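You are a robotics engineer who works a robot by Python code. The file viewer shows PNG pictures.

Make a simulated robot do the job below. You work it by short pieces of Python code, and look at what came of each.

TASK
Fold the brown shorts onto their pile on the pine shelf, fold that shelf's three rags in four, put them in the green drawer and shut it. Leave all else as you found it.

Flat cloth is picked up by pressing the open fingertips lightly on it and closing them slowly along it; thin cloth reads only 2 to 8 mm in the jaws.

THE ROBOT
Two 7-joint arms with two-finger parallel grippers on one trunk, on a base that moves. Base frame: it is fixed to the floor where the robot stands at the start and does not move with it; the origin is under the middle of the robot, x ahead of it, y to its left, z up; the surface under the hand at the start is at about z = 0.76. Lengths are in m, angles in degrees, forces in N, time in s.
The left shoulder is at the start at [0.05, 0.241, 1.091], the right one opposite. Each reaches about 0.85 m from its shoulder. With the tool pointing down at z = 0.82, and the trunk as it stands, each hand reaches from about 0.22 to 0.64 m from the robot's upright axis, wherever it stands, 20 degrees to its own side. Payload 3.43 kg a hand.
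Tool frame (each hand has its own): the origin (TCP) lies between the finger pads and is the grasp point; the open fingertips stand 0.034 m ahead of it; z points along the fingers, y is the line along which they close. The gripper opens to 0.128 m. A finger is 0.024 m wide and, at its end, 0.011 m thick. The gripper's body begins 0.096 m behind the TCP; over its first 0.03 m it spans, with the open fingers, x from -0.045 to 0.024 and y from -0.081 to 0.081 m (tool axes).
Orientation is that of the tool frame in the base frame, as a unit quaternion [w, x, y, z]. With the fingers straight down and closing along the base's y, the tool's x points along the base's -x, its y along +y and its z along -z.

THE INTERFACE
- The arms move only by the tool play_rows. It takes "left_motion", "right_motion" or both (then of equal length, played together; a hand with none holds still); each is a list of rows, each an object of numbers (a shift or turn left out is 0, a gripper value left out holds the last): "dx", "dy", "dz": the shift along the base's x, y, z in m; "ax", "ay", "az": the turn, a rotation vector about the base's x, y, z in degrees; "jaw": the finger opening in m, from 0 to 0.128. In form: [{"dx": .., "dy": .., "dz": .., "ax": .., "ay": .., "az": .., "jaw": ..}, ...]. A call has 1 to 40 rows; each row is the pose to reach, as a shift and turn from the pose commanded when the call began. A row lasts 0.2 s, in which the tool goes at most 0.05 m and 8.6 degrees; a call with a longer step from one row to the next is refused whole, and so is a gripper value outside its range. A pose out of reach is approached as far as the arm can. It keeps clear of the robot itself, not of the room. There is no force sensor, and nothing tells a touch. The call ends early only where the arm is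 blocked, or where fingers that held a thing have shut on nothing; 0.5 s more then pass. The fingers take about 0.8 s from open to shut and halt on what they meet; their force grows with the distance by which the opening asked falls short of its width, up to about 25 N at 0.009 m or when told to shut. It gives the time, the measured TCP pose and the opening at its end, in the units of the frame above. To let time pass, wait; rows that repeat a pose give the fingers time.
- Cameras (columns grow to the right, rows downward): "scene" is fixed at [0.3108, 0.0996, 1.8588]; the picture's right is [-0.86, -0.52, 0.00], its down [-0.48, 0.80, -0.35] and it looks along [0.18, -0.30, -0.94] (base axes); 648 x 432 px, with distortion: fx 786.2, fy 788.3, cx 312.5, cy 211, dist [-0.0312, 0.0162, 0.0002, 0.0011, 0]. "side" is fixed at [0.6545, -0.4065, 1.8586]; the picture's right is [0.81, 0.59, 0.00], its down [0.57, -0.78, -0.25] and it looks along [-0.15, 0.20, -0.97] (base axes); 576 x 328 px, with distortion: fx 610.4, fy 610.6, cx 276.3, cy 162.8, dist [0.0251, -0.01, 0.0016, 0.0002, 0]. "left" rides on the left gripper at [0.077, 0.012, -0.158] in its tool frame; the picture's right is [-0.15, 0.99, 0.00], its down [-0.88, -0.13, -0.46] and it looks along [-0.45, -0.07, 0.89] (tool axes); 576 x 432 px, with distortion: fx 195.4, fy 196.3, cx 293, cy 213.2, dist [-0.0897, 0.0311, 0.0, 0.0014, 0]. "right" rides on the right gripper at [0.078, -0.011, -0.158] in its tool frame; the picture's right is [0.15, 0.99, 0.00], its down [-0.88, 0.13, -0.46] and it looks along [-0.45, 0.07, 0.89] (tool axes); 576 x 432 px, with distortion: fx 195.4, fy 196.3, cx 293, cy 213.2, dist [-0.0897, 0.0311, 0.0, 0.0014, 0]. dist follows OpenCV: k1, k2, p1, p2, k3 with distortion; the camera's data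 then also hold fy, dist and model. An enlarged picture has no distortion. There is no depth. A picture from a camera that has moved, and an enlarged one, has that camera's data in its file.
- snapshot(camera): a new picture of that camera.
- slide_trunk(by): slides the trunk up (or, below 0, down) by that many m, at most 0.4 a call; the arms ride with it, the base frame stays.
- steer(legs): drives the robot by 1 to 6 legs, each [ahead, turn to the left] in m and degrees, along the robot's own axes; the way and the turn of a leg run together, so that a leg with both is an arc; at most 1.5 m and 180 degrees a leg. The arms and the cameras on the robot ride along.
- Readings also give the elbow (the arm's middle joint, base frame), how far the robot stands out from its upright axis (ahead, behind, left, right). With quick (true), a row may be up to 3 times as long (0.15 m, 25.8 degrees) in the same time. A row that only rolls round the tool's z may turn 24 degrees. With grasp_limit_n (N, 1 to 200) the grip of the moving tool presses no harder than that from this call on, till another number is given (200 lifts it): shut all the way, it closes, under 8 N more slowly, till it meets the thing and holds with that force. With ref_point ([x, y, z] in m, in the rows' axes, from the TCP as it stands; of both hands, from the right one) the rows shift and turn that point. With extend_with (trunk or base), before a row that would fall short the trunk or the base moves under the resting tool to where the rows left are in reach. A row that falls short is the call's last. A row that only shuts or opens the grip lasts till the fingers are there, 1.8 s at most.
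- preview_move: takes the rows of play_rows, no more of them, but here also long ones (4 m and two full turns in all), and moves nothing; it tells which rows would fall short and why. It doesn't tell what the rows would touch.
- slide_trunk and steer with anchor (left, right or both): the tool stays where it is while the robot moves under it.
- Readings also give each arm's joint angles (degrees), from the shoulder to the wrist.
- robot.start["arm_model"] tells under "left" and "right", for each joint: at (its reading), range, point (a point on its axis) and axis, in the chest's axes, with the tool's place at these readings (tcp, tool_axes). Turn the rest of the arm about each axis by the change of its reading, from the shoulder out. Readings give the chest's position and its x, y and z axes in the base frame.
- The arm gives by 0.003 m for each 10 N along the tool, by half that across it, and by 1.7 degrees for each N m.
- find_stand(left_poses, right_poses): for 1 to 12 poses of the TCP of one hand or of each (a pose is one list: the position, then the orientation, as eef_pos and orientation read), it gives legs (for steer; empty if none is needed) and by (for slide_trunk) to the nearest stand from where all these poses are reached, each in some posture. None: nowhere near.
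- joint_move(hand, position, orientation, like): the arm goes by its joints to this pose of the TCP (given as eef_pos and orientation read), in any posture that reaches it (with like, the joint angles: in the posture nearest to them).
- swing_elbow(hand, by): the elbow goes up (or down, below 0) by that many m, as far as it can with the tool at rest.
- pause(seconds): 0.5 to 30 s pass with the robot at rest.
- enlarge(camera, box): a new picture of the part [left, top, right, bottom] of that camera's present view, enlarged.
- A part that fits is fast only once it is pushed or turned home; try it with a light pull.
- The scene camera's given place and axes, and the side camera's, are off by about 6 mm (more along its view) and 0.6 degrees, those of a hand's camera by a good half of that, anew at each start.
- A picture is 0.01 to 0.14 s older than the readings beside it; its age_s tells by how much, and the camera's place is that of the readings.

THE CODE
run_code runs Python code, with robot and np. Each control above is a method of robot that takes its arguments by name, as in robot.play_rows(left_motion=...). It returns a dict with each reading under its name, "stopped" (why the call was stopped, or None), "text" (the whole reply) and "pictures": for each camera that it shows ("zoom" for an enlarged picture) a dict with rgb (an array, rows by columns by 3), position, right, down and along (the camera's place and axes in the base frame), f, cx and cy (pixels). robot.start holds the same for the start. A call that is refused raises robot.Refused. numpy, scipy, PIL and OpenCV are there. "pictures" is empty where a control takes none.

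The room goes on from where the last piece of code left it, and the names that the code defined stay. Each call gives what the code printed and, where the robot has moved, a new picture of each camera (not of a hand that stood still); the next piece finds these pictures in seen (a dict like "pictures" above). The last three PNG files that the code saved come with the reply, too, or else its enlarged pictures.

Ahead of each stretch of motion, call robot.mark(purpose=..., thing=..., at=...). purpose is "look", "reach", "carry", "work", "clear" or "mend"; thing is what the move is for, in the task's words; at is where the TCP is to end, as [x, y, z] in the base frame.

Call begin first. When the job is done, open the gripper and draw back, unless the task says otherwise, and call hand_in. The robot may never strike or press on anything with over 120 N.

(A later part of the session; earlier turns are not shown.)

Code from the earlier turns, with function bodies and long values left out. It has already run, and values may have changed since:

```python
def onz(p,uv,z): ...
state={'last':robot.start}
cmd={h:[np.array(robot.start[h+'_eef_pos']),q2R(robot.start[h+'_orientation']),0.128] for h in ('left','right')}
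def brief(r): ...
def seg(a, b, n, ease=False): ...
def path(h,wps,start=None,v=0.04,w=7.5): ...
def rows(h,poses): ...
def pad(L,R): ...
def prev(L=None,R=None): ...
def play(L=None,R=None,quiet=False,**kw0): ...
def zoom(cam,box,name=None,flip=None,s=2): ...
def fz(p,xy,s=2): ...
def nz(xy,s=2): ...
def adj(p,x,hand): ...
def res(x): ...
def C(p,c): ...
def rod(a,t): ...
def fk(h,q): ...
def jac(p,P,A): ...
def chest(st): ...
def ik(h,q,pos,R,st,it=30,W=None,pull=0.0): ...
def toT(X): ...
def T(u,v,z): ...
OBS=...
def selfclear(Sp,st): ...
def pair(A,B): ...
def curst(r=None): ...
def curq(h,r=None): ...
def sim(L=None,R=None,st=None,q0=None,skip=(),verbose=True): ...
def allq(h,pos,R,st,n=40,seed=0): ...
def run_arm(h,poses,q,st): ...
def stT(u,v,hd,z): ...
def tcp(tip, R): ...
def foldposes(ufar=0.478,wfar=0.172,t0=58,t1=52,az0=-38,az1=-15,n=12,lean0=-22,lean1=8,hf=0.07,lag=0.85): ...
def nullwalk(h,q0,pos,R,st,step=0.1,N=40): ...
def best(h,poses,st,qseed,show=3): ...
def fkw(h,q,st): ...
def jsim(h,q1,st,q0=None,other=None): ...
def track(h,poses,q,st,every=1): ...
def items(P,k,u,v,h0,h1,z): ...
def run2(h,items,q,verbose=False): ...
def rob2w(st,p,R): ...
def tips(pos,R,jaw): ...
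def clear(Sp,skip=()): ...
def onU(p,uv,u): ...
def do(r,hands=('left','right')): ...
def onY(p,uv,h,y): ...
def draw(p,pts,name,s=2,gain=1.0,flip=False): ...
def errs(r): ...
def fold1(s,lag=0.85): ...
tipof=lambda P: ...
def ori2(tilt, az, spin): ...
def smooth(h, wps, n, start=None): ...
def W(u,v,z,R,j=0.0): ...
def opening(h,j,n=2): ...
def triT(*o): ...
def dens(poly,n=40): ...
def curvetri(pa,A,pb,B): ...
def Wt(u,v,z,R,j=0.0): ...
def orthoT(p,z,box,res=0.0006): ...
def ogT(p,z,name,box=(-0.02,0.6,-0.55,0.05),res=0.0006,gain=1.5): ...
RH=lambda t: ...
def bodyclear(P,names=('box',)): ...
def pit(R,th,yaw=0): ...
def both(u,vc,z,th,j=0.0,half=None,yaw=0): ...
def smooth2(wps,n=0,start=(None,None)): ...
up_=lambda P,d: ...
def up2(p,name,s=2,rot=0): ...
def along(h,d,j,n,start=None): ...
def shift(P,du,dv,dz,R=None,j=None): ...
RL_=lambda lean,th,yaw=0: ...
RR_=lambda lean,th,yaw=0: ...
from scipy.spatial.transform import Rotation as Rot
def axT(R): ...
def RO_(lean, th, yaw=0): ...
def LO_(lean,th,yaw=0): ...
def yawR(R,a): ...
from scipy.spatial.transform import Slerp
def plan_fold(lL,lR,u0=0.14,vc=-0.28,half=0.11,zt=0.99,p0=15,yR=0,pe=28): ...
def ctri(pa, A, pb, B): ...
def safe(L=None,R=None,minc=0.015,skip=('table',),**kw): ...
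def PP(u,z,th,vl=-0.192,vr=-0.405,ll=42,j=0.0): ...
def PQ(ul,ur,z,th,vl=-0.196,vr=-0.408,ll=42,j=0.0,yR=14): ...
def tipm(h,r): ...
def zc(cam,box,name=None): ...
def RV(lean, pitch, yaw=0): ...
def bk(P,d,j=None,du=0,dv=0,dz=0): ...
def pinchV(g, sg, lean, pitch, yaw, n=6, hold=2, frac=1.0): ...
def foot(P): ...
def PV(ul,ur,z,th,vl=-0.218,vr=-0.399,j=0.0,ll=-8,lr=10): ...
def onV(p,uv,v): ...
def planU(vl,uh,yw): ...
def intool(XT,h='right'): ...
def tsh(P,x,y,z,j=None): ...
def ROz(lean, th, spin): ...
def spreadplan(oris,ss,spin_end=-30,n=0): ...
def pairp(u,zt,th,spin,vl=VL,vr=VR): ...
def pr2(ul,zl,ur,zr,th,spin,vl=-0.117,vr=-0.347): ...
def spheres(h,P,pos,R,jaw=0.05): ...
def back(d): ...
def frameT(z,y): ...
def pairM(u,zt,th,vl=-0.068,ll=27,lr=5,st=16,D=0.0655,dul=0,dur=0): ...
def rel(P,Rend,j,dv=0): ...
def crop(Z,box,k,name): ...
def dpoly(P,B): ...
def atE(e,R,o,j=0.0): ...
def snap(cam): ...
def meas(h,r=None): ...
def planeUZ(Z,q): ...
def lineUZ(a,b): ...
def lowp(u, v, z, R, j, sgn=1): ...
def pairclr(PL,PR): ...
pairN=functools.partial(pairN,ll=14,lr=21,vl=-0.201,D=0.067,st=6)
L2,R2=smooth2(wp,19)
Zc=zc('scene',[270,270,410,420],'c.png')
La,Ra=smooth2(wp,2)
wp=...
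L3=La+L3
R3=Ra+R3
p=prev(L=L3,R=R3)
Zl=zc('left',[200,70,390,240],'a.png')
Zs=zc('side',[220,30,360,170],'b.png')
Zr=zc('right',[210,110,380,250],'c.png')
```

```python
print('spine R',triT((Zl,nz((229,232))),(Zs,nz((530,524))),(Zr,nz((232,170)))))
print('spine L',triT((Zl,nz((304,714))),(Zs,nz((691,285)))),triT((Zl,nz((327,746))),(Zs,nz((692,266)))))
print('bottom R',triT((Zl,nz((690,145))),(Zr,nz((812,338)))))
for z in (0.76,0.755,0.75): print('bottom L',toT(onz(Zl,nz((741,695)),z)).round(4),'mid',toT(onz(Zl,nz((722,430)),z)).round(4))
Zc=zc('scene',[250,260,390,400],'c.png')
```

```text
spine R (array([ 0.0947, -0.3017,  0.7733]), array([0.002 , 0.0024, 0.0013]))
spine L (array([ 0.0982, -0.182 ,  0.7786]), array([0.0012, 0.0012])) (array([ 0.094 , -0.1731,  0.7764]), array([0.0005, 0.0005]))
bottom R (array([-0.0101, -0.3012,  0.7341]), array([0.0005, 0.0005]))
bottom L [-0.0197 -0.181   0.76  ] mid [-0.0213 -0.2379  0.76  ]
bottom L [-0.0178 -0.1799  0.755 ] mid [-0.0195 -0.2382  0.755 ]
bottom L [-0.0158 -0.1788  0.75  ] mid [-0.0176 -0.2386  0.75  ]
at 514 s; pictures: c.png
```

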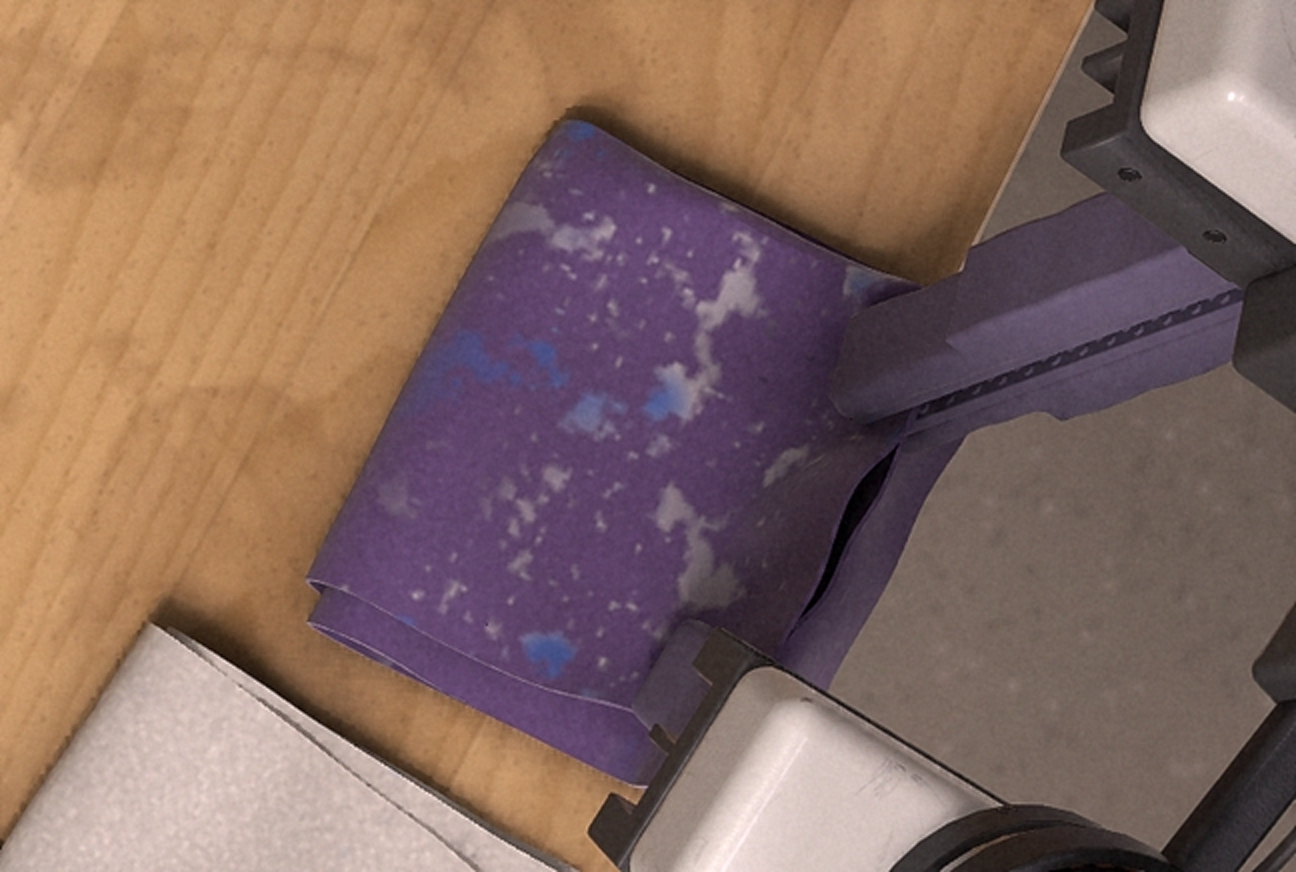

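```python
Rs=zc('side',[145,210,260,320],'a.png')
Rc_=zc('scene',[325,70,445,190],'b.png')
```

```text
at 514 s; pictures: a.png, b.png
```

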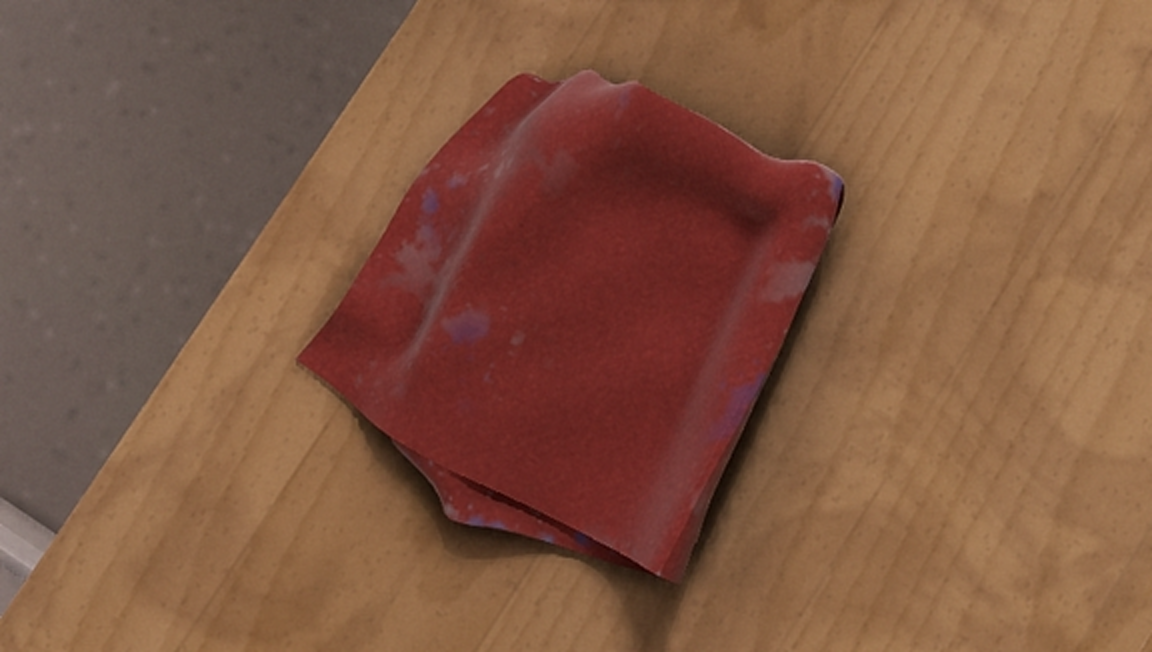

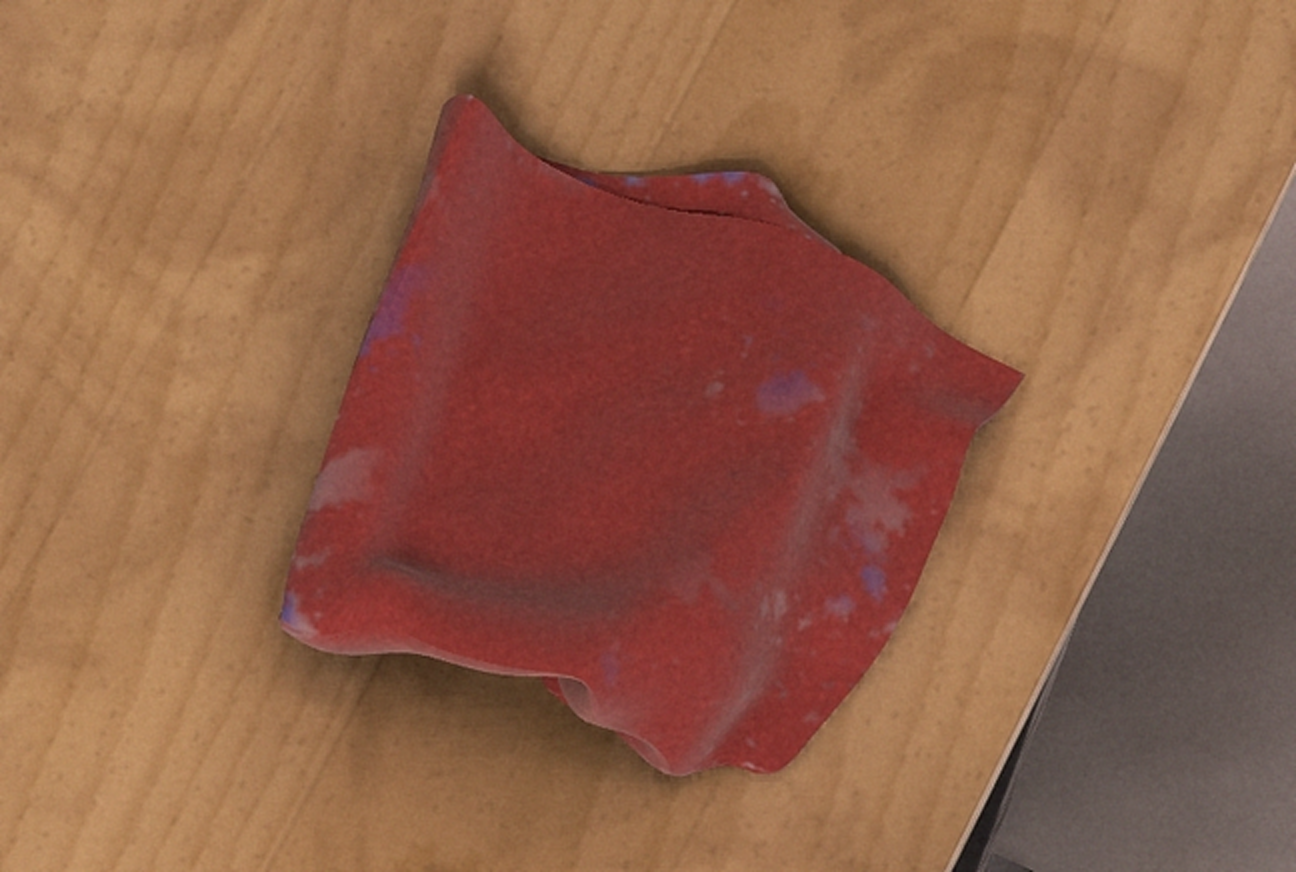

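```python
for nm,a,b in (('A',(1023,375),(297,361)),('M',(770,772),(522,73)),('F',(465,97),(682,583)),('FL',(283,622),(843,185)),('bump',(760,175),(450,518)),('spot1',(787,392),(467,327)),('spot2',(874,580),(430,202)),('ridgeL',(680,772),(585,72)),('grey',(880,505),(418,258))):
    print(nm,triT((Rc_,nz(a)),(Rs,nz(b))))
OBS['purple']=([-0.025,-0.308,0.735],[0.10,-0.172,0.782])
PL=cmd['left']; PR=cmd['right']
Lr=rel(PL,RL_(14,30),0.016,0.004); Rr=rel(PR,RO_(21,35),0.016,-0.004)
Rp=RV(0,3,0); print(axT(Rp))
sl=Slerp([0,1],Rot.concatenate([Rr[-1][1],Rp])); print(np.degrees((Rp*Rr[-1][1].inv()).magnitude()))
Ra=smooth('right',[W(-0.02,-0.33,0.85,sl(0.2),0.03),W(0.05,-0.48,0.85,sl(0.75),0.06),W(0.072,-0.555,0.81,Rp,0.06),W(0.072,-0.555,0.766,Rp,0.06),W(0.012,-0.455,0.766,Rp,0.06)],0,start=Rr[-1])
La=smooth('left',[W(-0.04,-0.20,0.90,RL_(20,20),0.03)],5,start=Lr[-1])
q=sim(L=Lr+La,R=Rr+Ra); p=prev(L=Lr+La,R=Rr+Ra)
for lean,pitch in ((25,55),(35,55),(35,45),(45,50)):
    Rg=RR_(lean,pitch)
    Rb=smooth('right',[W(-0.02,-0.49,0.81,Slerp([0,1],Rot.concatenate([Rp,Rg]))(0.3),0.05),W(-0.04,-0.53,0.78,Rg,0.05),W(-0.004,-0.505,0.755,Rg,0.03)],0,start=Ra[-1])
    print(lean,pitch,axT(Rg)[2]); sim(R=Rb,q0=q[0])
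```

```text
A (array([ 0.0316, -0.6161,  0.7604]), array([0.0001, 0.0001]))
M (array([ 0.0411, -0.5079,  0.7628]), array([0.0006, 0.0006]))
F (array([ 0.1647, -0.6095,  0.7829]), array([0.003, 0.003]))
FL (array([ 0.1438, -0.4861,  0.7785]), array([0.0001, 0.0001]))
bump (array([ 0.0991, -0.6286,  0.7723]), array([0.0009, 0.0009]))
spot1 (array([ 0.0726, -0.5804,  0.7793]), array([0.0001, 0.0001]))
spot2 (array([ 0.0398, -0.5555,  0.7661]), array([0.0002, 0.0002]))
ridgeL (array([ 0.0576, -0.4978,  0.7664]), array([0.0003, 0.0003]))
grey (array([ 0.046 , -0.5715,  0.7664]), array([0.0002, 0.0002]))
[[ 1.    0.    0.05]
 [ 0.   -1.    0.  ]
 [ 0.05 -0.   -1.  ]]
90.52634982640431
{'l.white': (0.023, 0), 'l.purple': (-0.01, 1), 'r.lim': (8.565, 3), 'r.wallR': (0.047, 9), 'r.red': (-0.012, 21), 'r.purple': (-0.01, 1), 'pair': (0.019, 0)} n 26
  q {'left': array([  68.,   32.,  -83.,  116., -127.,   72.,   -7.]), 'right': array([  69.,   40.,  -93.,   80., -106.,   69.,   41.])}
every row is in reach
25 55 [ 0.74  0.42 -0.52]
{'r.step': (-28.477, 11), 'r.lim': (2.057, 11), 'r.wallR': (0.001, 10), 'r.handle': (0.039, 19), 'r.red': (0.012, 0)} n 20
  q {'left': array([  68.,   32.,  -83.,  116., -127.,   72.,   -7.]), 'right': array([  12.,   64.,  -55.,   91., -161.,   -6.,  -38.])}
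35 55 [ 0.67  0.57 -0.47]
{'r.lim': (1.755, 16), 'r.wallR': (-0.004, 12), 'r.handle': (0.039, 20), 'r.red': (0.011, 0)} n 21
  q {'left': array([  68.,   32.,  -83.,  116., -127.,   72.,   -7.]), 'right': array([  33.,   65.,  -81.,   80., -161.,  -25.,  -30.])}
35 45 [ 0.58  0.57 -0.58]
{'r.lim': (7.218, 17), 'r.wallR': (-0.006, 13), 'r.handle': (0.042, 19), 'r.red': (0.012, 0)} n 20
  q {'left': array([  68.,   32.,  -83.,  116., -127.,   72.,   -7.]), 'right': array([  74.,   60., -135.,   81., -133.,  -28.,  -35.])}
45 50 [ 0.54  0.71 -0.45]
{'r.wallR': (-0.006, 12), 'r.handle': (0.041, 20), 'r.red': (0.011, 0)} n 21
  q {'left': array([  68.,   32.,  -83.,  116., -127.,   72.,   -7.]), 'right': array([  64.,   57., -127.,   66., -144.,  -46.,  -28.])}
at 514 s; pictures: scene, side
```

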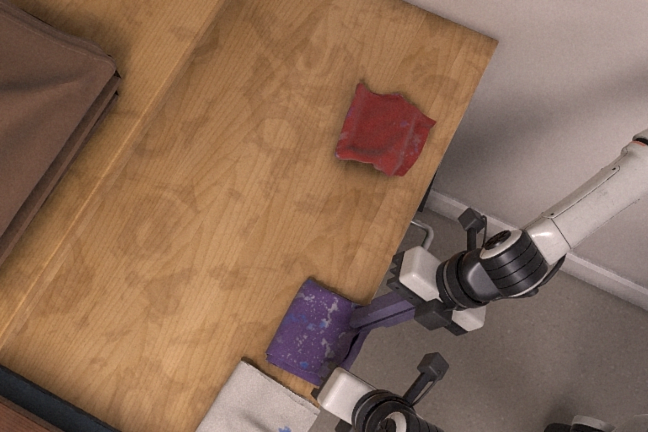

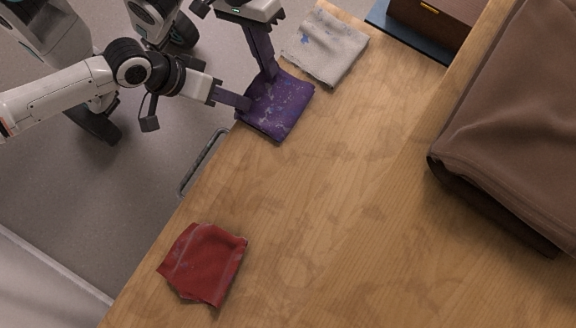

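```python
Rp=RV(0,2,0)
Ra=smooth('right',[W(-0.02,-0.33,0.85,sl(0.2),0.03),W(0.05,-0.47,0.85,sl(0.75),0.05),W(0.072,-0.545,0.812,Rp,0.048)],0,start=Rr[-1])
Ra+=seg(Ra[-1],W(0.072,-0.545,0.7665,Rp,0.048),4,ease=True)
La=smooth('left',[W(-0.045,-0.21,0.86,RL_(20,28),0.03)],5,start=Lr[-1])
q=sim(L=Lr+La,R=Rr+Ra,skip=('purple','red')); p=prev(L=Lr+La,R=Rr+Ra); assert 'every row is in reach' in p['text']
robot.mark(purpose='clear',thing='purple rag',at=[float(x) for x in Rr[-1][0]])
r=play(L=Lr,R=Rr); assert not state['bad']
robot.mark(purpose='mend',thing='red rag',at=[float(x) for x in Ra[-1][0]])
r=play(L=La,R=Ra); print(meas('right'))
Zl=zc('left',[170,40,400,250],'a.png')
Zs=zc('side',[220,30,360,170],'b.png')
Zr=zc('right',[190,70,400,260],'c.png')
```

```text
{'l.white': (0.023, 0), 'r.lim': (8.565, 3), 'r.wallR': (0.047, 8), 'pair': (0.019, 0)} n 23
  q {'left': array([  61.,   31.,  -89.,  118., -146.,   70.,   -0.]), 'right': array([ 70.,  36., -90.,  53., -97.,  69.,  17.])}
every row is in reach
t 515.1 stopped None base [-0.1285, -0.0897, 1.7] chest [-0.1284, -0.0859, 1.2263] out [0.49, 0.28, 0.43, 0.5]
  left [0.3253, -0.048, 0.8372] z_t [ 0.5  -0.21 -0.84] gap 0.0196 elbow [0.151, 0.293, 1.078] q [58.4, 28.6, -92.3, 110.3, -152.6, 69.0, 0.4]
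  right [0.3255, -0.1539, 0.8374] z_t [ 0.5   0.4  -0.77] gap 0.0196 elbow [0.075, -0.518, 1.031] q [34.1, 42.5, -67.1, 116.2, -154.3, 55.7, 152.4]
t 519.9 stopped None base [-0.1286, -0.0897, 1.7] chest [-0.1291, -0.0855, 1.2263] out [0.68, 0.28, 0.44, 0.46]
  left [0.3054, -0.0641, 0.8878] z_t [ 0.47 -0.31 -0.83] gap 0.0308 elbow [0.153, 0.306, 1.093] q [61.1, 31.1, -88.3, 118.1, -145.9, 69.7, -0.4]
  right [0.4627, -0.3989, 0.8037] z_t [ 0.04  0.01 -1.  ] gap 0.0476 elbow [0.176, -0.479, 1.119] q [65.5, 34.6, -79.1, 52.8, -104.5, 73.3, 15.1]
[0.0012 0.0013 0.0032]
at 520 s; pictures: scene, right, left, side, a.png, b.png, c.png
```

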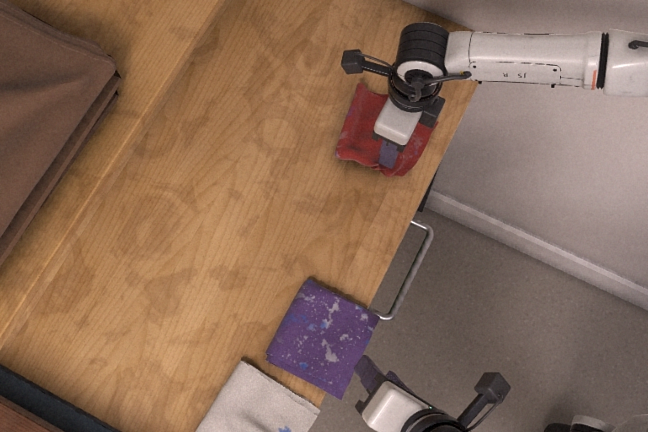

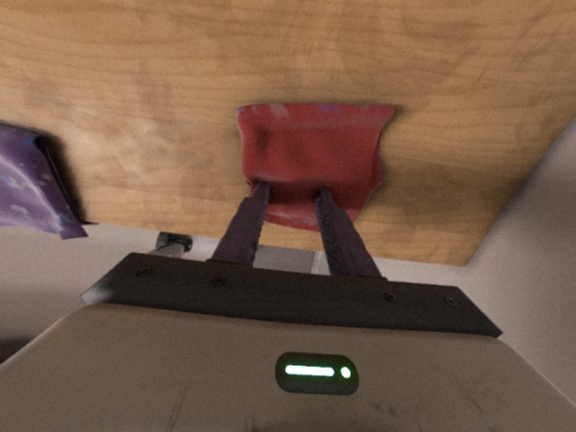

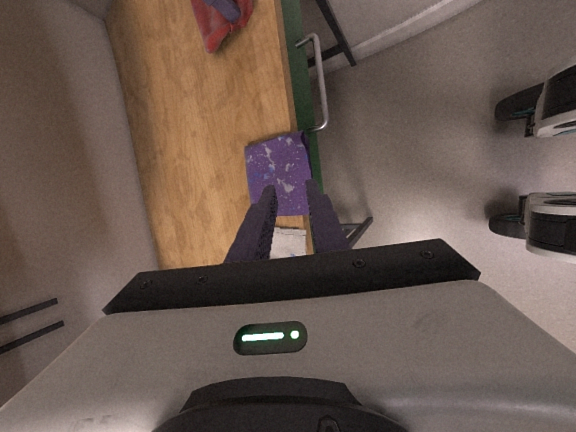

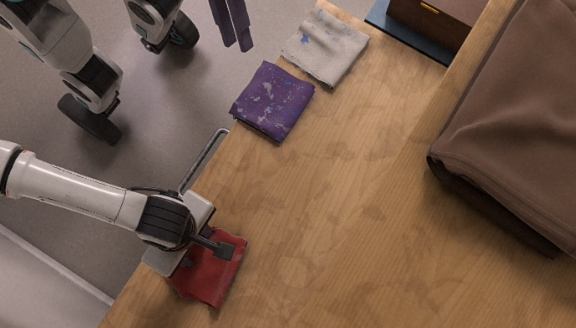

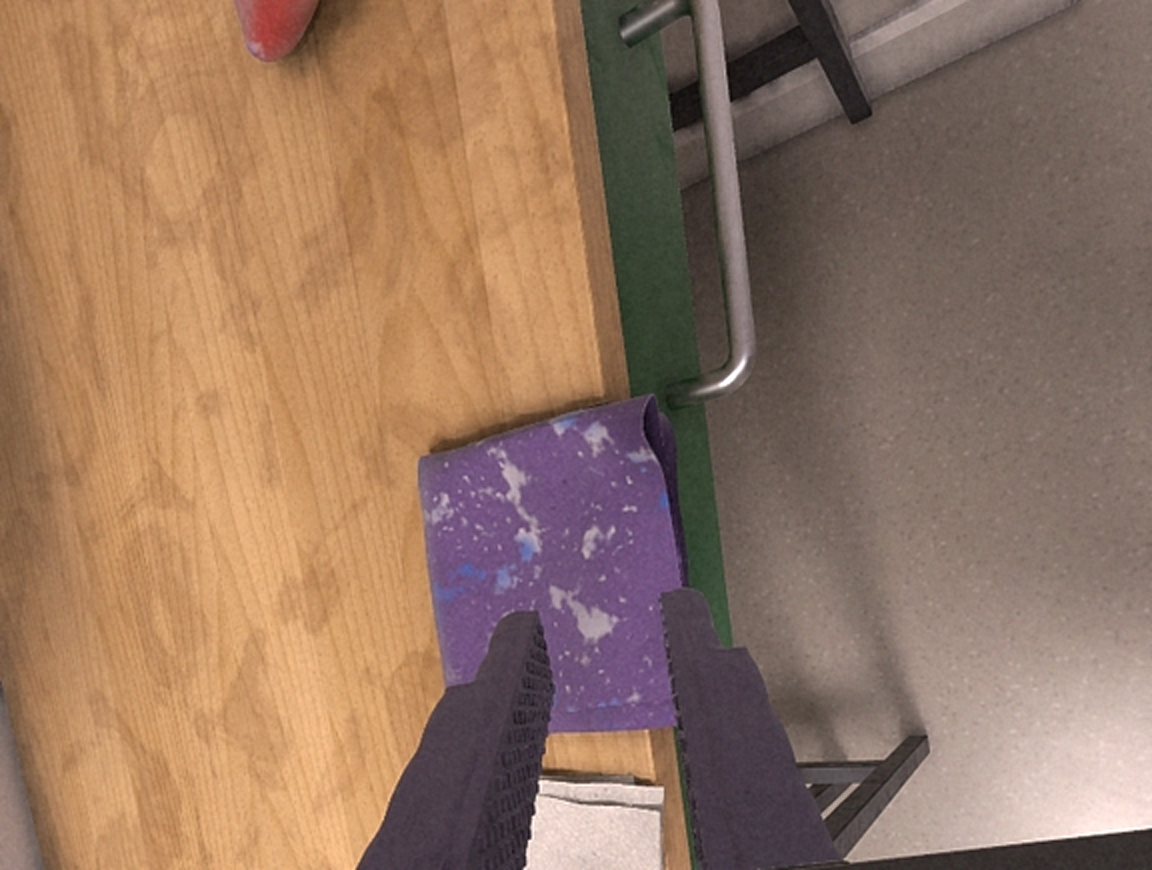

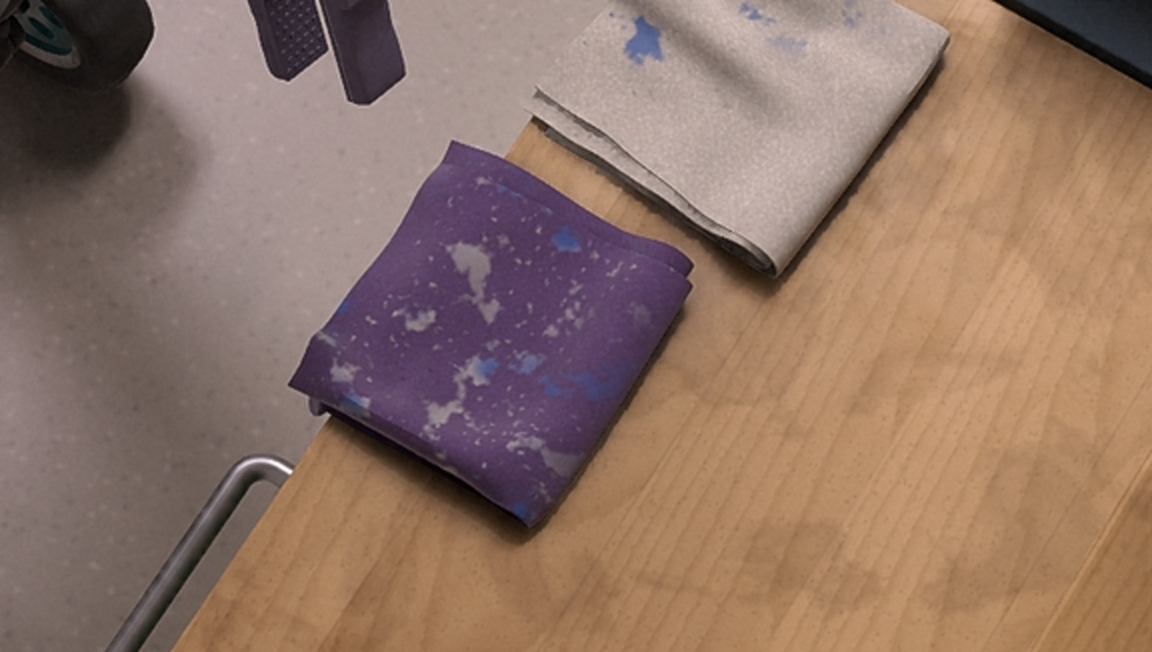

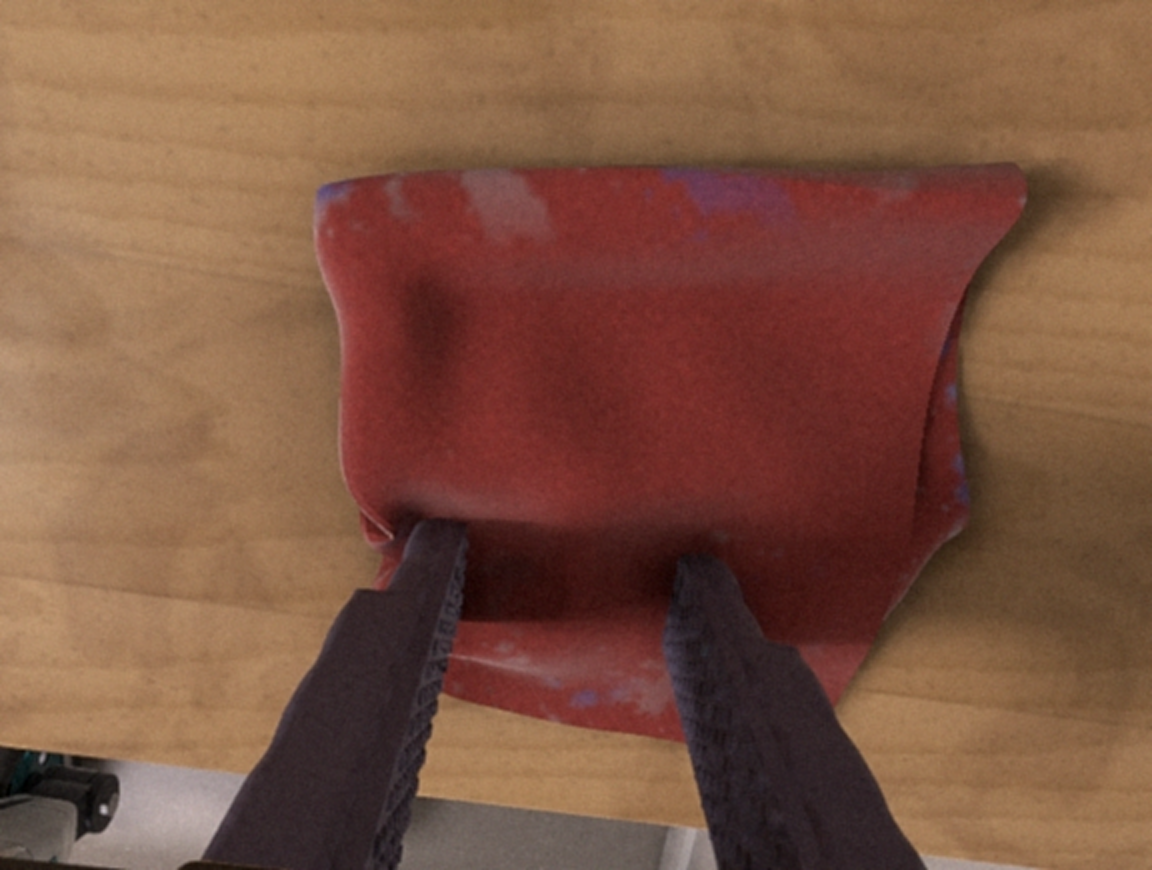

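```python
P=cmd['right']; Q=shift(P,-0.062,0.04,0.0005)
Ra=seg(P,Q,9,ease=True); q=safe(R=Ra,skip=('table','red'))
robot.mark(purpose='mend',thing='red rag',at=[float(x) for x in Q[0]])
r=play(R=Ra); print(meas('right'))
Zl=zc('left',[190,0,350,140],'a.png')
Zc=zc('scene',[330,100,470,240],'b.png')
Zr=zc('right',[190,70,400,260],'c.png')
```

```text
{'r.red': (-0.012, 0)} n 9
  q {'left': array([  61.,   31.,  -88.,  118., -146.,   70.,   -0.]), 'right': array([  62.,   44.,  -81.,   78., -109.,   74.,   32.])}
t 522.2 stopped None base [-0.1286, -0.0897, 1.7] chest [-0.1285, -0.0858, 1.2262] out [0.61, 0.28, 0.44, 0.51]
  left [0.3057, -0.0645, 0.8879] z_t [ 0.47 -0.31 -0.83] gap 0.0308 elbow [0.153, 0.306, 1.093] q [61.1, 31.1, -88.3, 118.1, -145.9, 69.7, -0.4]
  right [0.3968, -0.365, 0.8009] z_t [ 0.04  0.   -1.  ] gap 0.0473 elbow [0.144, -0.521, 1.117] q [61.9, 43.9, -80.9, 78.0, -109.0, 73.8, 32.2]
[ 0.0001 -0.0001 -0.0001]
at 522 s; pictures: scene, right, side, a.png, b.png, c.png
```

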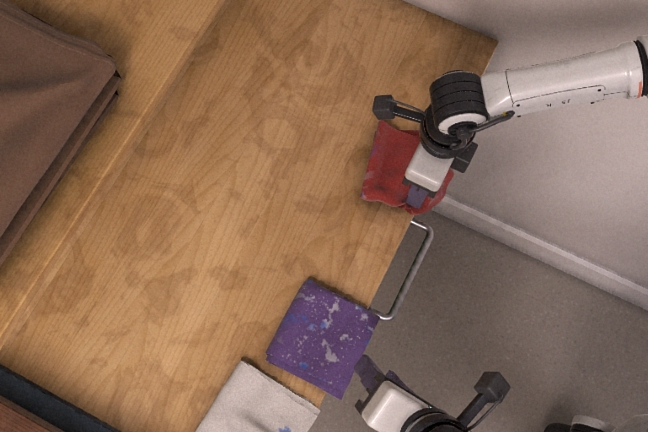

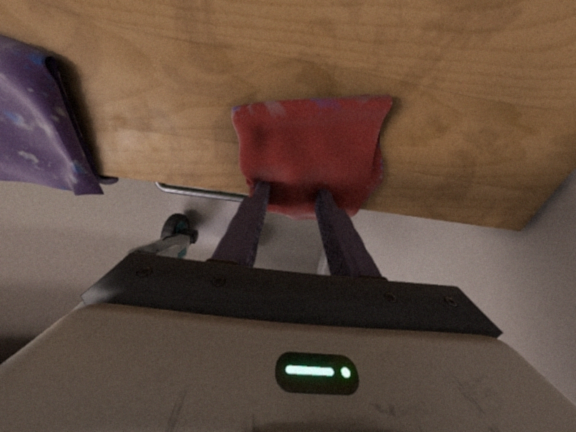

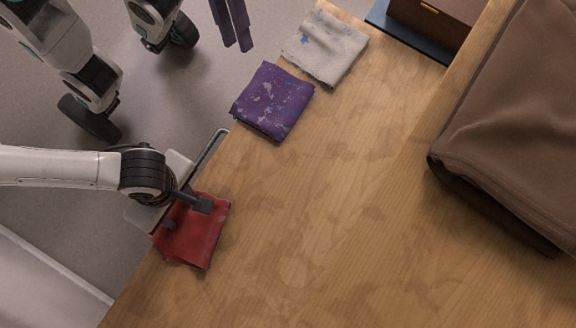

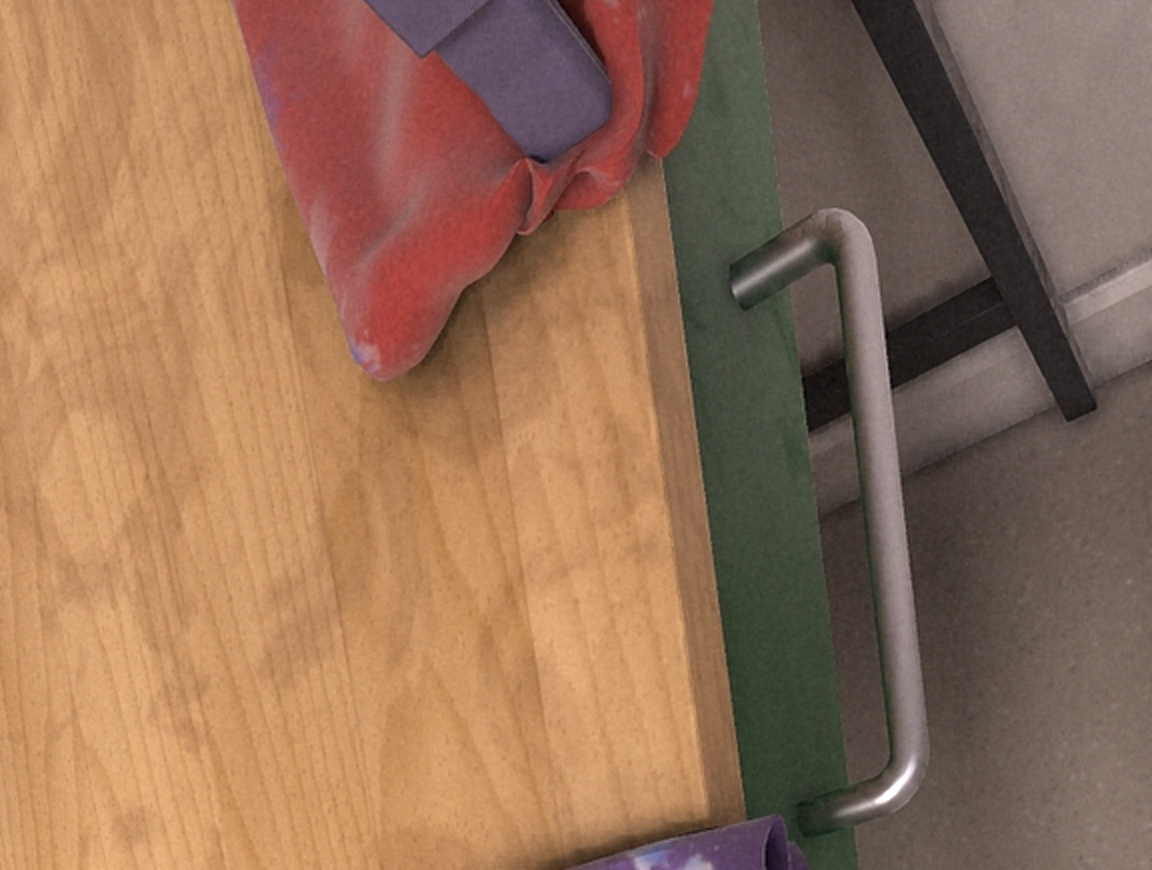

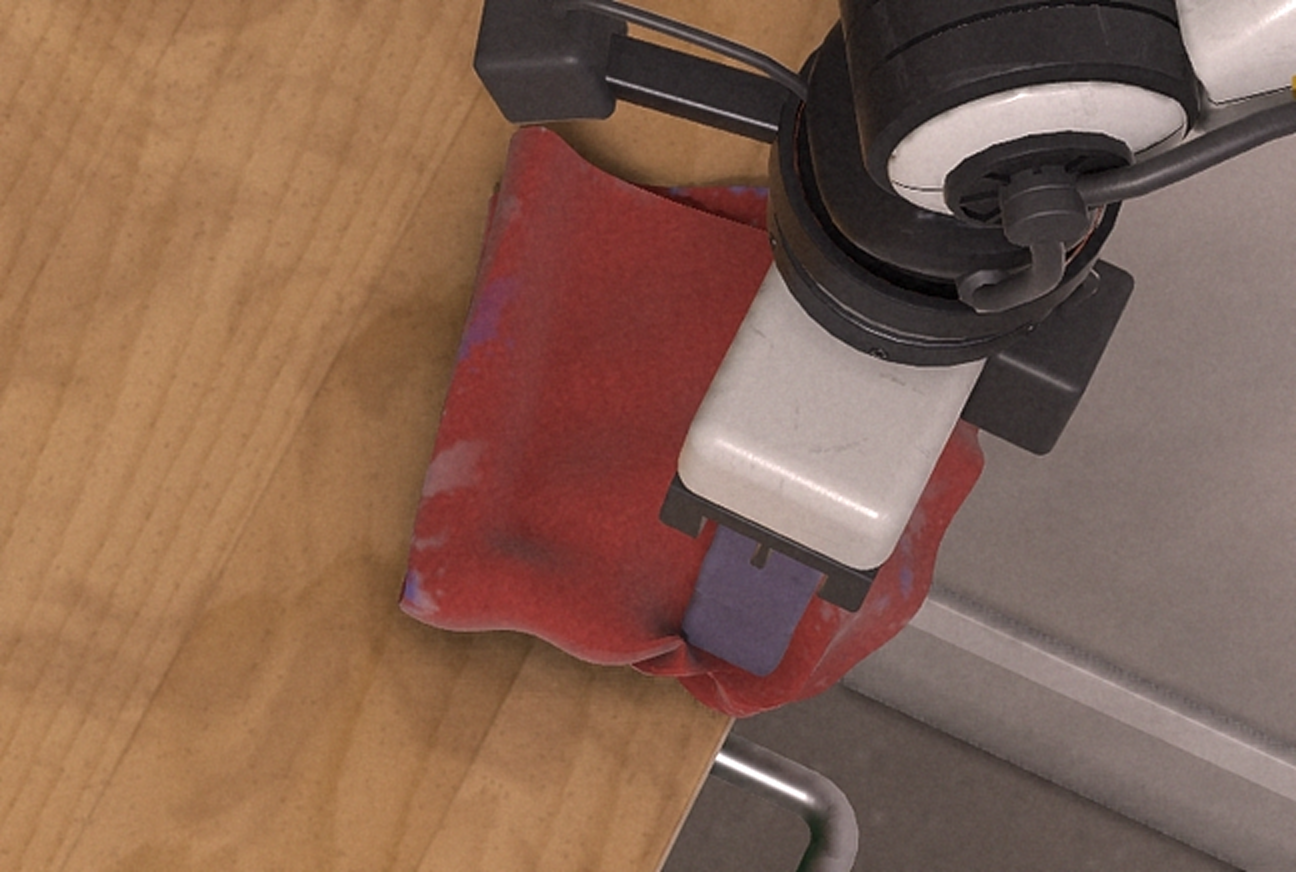

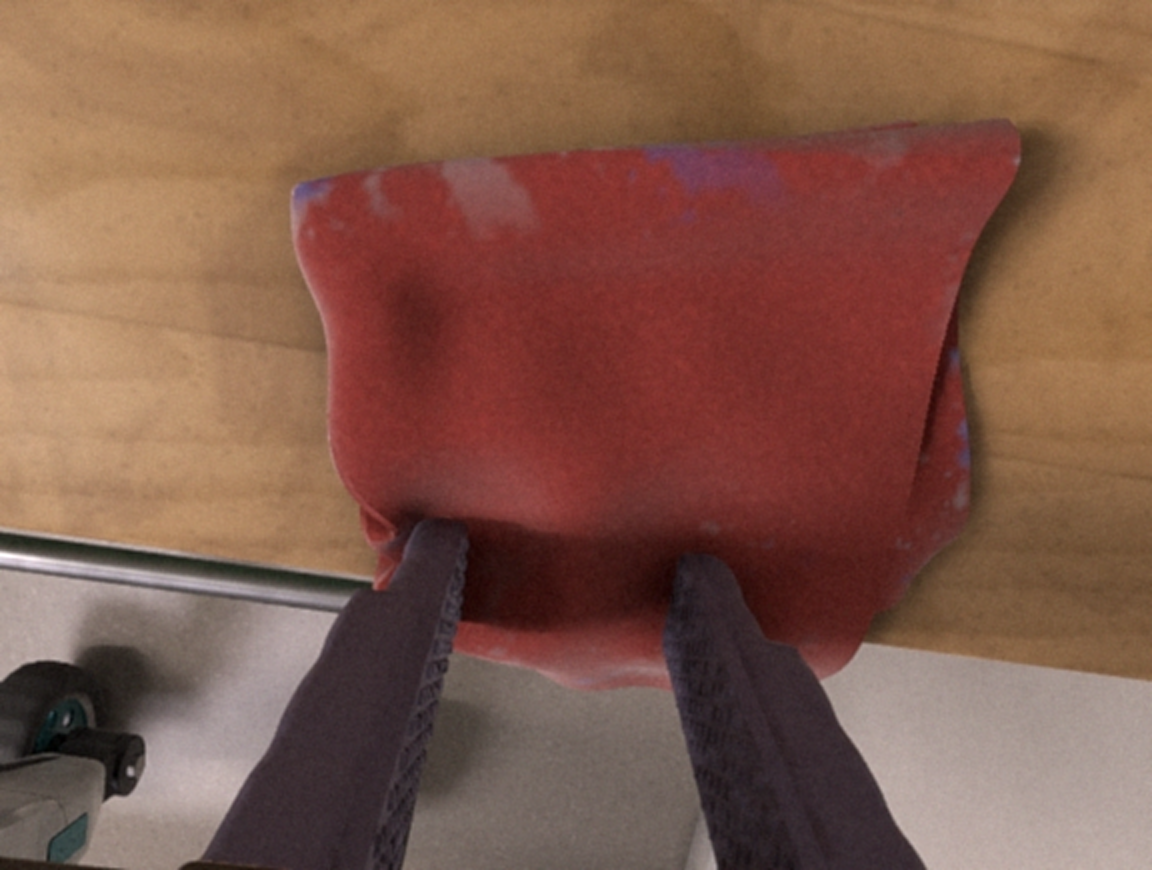

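```python
OBS['red']=([-0.015,-0.59,0.735],[0.11,-0.445,0.795])
Rc=frameT((0.52,-0.70,-0.49),(0.12,-0.5,0.85)); print(axT(Rc),axT(cmd['left'][1]))
pre=W(-0.062,-0.405,0.785,Rc,0.045)
La=smooth('left',[W(-0.06,-0.32,0.83,Slerp([0,1],Rot.concatenate([cmd['left'][1],Rc]))(0.6),0.04),pre],10)
P=cmd['right']; Rr_=RR_(5,8)
sl=Slerp([0,1],Rot.concatenate([P[1],Rr_])); print(np.degrees((Rr_*P[1].inv()).magnitude()),np.degrees((RO_(5,8)*P[1].inv()).magnitude()))
Ra=smooth('right',[shift(P,0,0,0.04),W(0.06,-0.52,0.93,sl(0.6),0.06)],len(La))
q=sim(L=La,R=Ra); p=prev(L=La,R=Ra)
```

```text
[[ 0.85  0.5   0.18]
 [ 0.12 -0.51  0.85]
 [ 0.52 -0.7  -0.49]] [[-0.16 -0.94  0.3 ]
 [-0.88  0.   -0.47]
 [ 0.44 -0.34 -0.83]]
90.52634982640431 90.00436321237329
{'l.err': (-0.04, 14), 'l.lim': (3.622, 14), 'l.purple': (0.032, 10), 'l.self': (-0.025, 14), 'r.red': (-0.002, 0)} n 15
  q {'left': array([   3.,   -3.,  -40.,   87., -160.,   32.,   56.]), 'right': array([  78.,   47.,  -77.,   80., -100.,   86.,  -26.])}
left hand would fall short: row 13, 14, 15 (row 13: the arm would meet the robot's body; short by 0.009 m and 5.0 degrees; another posture of the arm reaches the last pose; with extend_with the robot looks for a place from which the rows are in reach)
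at 522 s; pictures: scene, side
```

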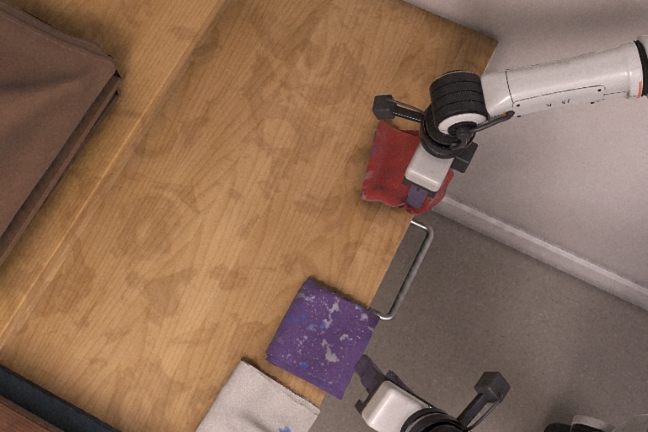

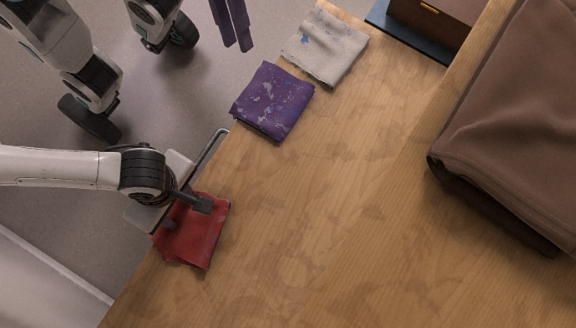

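```python
def tryL(Rc,pre,g,mid=(-0.05,-0.32,0.84)):
    La=smooth('left',[W(*mid,Slerp([0,1],Rot.concatenate([cmd['left'][1],Rc]))(0.6),0.04),W(*pre,Rc,0.045)],10)
    Lb=smooth('left',[lowp(g[0]-0.004,g[1],0.722,Rc,0.07),lowp(*g,Rc,0.0)],6,start=La[-1])
    q=sim(L=La+Lb,R=[W(0.06,-0.55,0.95,cmd['right'][1],0.05)]*len(La+Lb),skip=('red',)); p=prev(L=La+Lb); return La,Lb
for z,y in (((0.52,-0.70,-0.49),(-0.12,0.5,-0.85)),((0.40,-0.72,-0.57),(-0.15,0.55,-0.8)),((0.3,-0.74,-0.6),(-0.1,0.58,-0.8)),((0.5,-0.6,-0.62),(-0.3,0.5,-0.8))):
    Rc=frameT(z,y); print(axT(Rc)); tryL(Rc,(-0.05,-0.41,0.785),(-0.009,-0.49,0.762))
```

```text
[[-0.85 -0.5  -0.18]
 [-0.12  0.51 -0.85]
 [ 0.52 -0.7  -0.49]]
{'l.step': (-43.726, 9), 'l.err': (-0.093, 7), 'l.lim': (3.997, 15), 'l.table': (0.047, 14), 'l.handle': (0.011, 14), 'l.purple': (0.046, 6), 'l.self': (-0.052, 9), 'r.step': (-20.122, 0)} n 16
  q {'left': array([  21.,   -8.,  -49.,   64., -160.,   24., -112.]), 'right': array([  80.,   45.,  -75.,   71., -100.,   94.,   22.])}
left hand would fall short: row 5, 6, 7, 8, 9, 10, 11, 12, 13, 14, 15, 16 (row 5: joint 5 at its end (1 is at the shoulder); short by 0.018 m and 6.0 degrees; another posture of the arm reaches the last pose; with extend_with the robot looks for a place from which the rows are in reach)
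[[-0.9  -0.41 -0.11]
 [-0.15  0.56 -0.81]
 [ 0.4  -0.72 -0.57]]
{'l.step': (-23.311, 5), 'l.err': (-0.041, 6), 'l.lim': (1.946, 4), 'l.table': (0.037, 15), 'l.handle': (0.013, 14), 'l.purple': (0.039, 16), 'l.self': (0.009, 11), 'r.step': (-20.122, 0)} n 17
  q {'left': array([  33.,  -13.,  -65.,   53., -155.,   25.,  -98.]), 'right': array([  80.,   45.,  -75.,   71., -100.,   94.,   22.])}
left hand would fall short: row 7, 8, 9, 10, 11, 12, 15, 16 (row 7: joint 5 at its end (1 is at the shoulder); short by 0.023 m and 6.0 degrees; another posture of the arm reaches the last pose; with extend_with the robot looks for a place from which the rows are in reach)
[[-0.95 -0.3  -0.1 ]
 [-0.11  0.6  -0.79]
 [ 0.3  -0.74 -0.6 ]]
{'l.lim': (1.821, 15), 'l.table': (0.029, 15), 'l.handle': (0.014, 14), 'l.purple': (0.025, 16), 'r.step': (-20.122, 0)} n 17
  q {'left': array([  63.,  -14., -118.,   50., -144.,    8.,  -48.]), 'right': array([  80.,   45.,  -75.,   71., -100.,   94.,   22.])}
left hand would fall short: row 14, 15, 16 (row 14: the arm would meet the robot's body; short by 0.008 m and 0.0 degrees; another posture of the arm reaches the last pose; with extend_with the robot looks for a place from which the rows are in reach)
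[[-0.8  -0.59 -0.07]
 [-0.33  0.53 -0.78]
 [ 0.5  -0.6  -0.62]]
{'l.err': (-0.058, 9), 'l.lim': (2.065, 16), 'l.table': (0.048, 15), 'l.handle': (0.014, 14), 'r.step': (-20.122, 0)} n 17
  q {'left': array([  65.,  -17., -120.,   56., -162.,   29.,  -12.]), 'right': array([  80.,   45.,  -75.,   71., -100.,   94.,   22.])}
left hand would fall short: row 7, 8, 9, 10, 11, 12, 13, 14, 15, 16, 17 (row 7: joint 5 at its end (1 is at the shoulder); short by 0.004 m and 1.0 degrees; another posture of the arm reaches the last pose; with extend_with the robot looks for a place from which the rows are in reach)
at 522 s; pictures: scene, side
```

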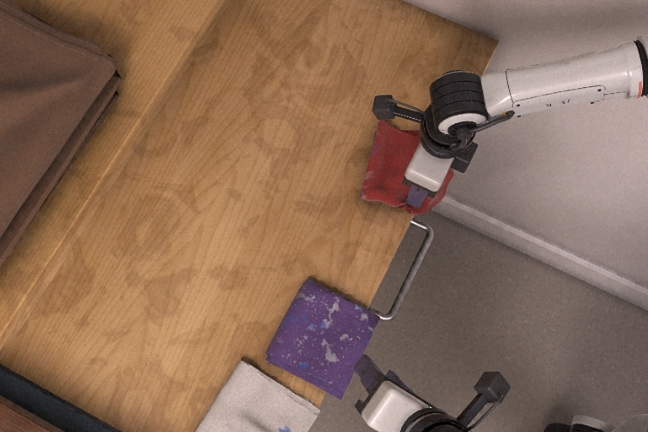

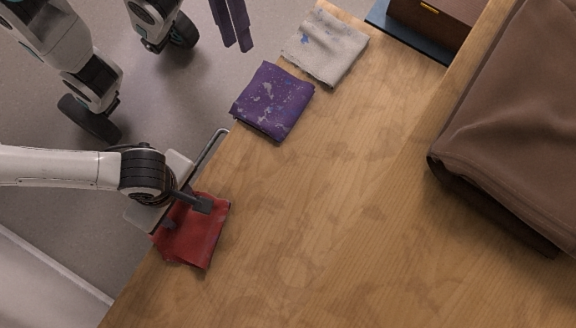

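```python
Zl2=zc('left',[255,0,305,45],'a.png')
Zs2=zc('side',[135,180,235,280],'b.png')
print('M',triT((Zl,nz((660,157))),(Zc,nz((812,697)))))
print('ridge',triT((Zl,nz((600,205))),(Zc,nz((738,714)))))
print('spot2',triT((Zl,nz((694,95))),(Zc,nz((906,580)))))
```

```text
M (array([-0.0117, -0.4689,  0.7628]), array([0.004, 0.004]))
ridge (array([ 0.0001, -0.4529,  0.7774]), array([0.0019, 0.0019]))
spot2 (array([-0.0131, -0.5134,  0.7312]), array([0.0124, 0.0124]))
at 522 s; pictures: a.png, b.png
```

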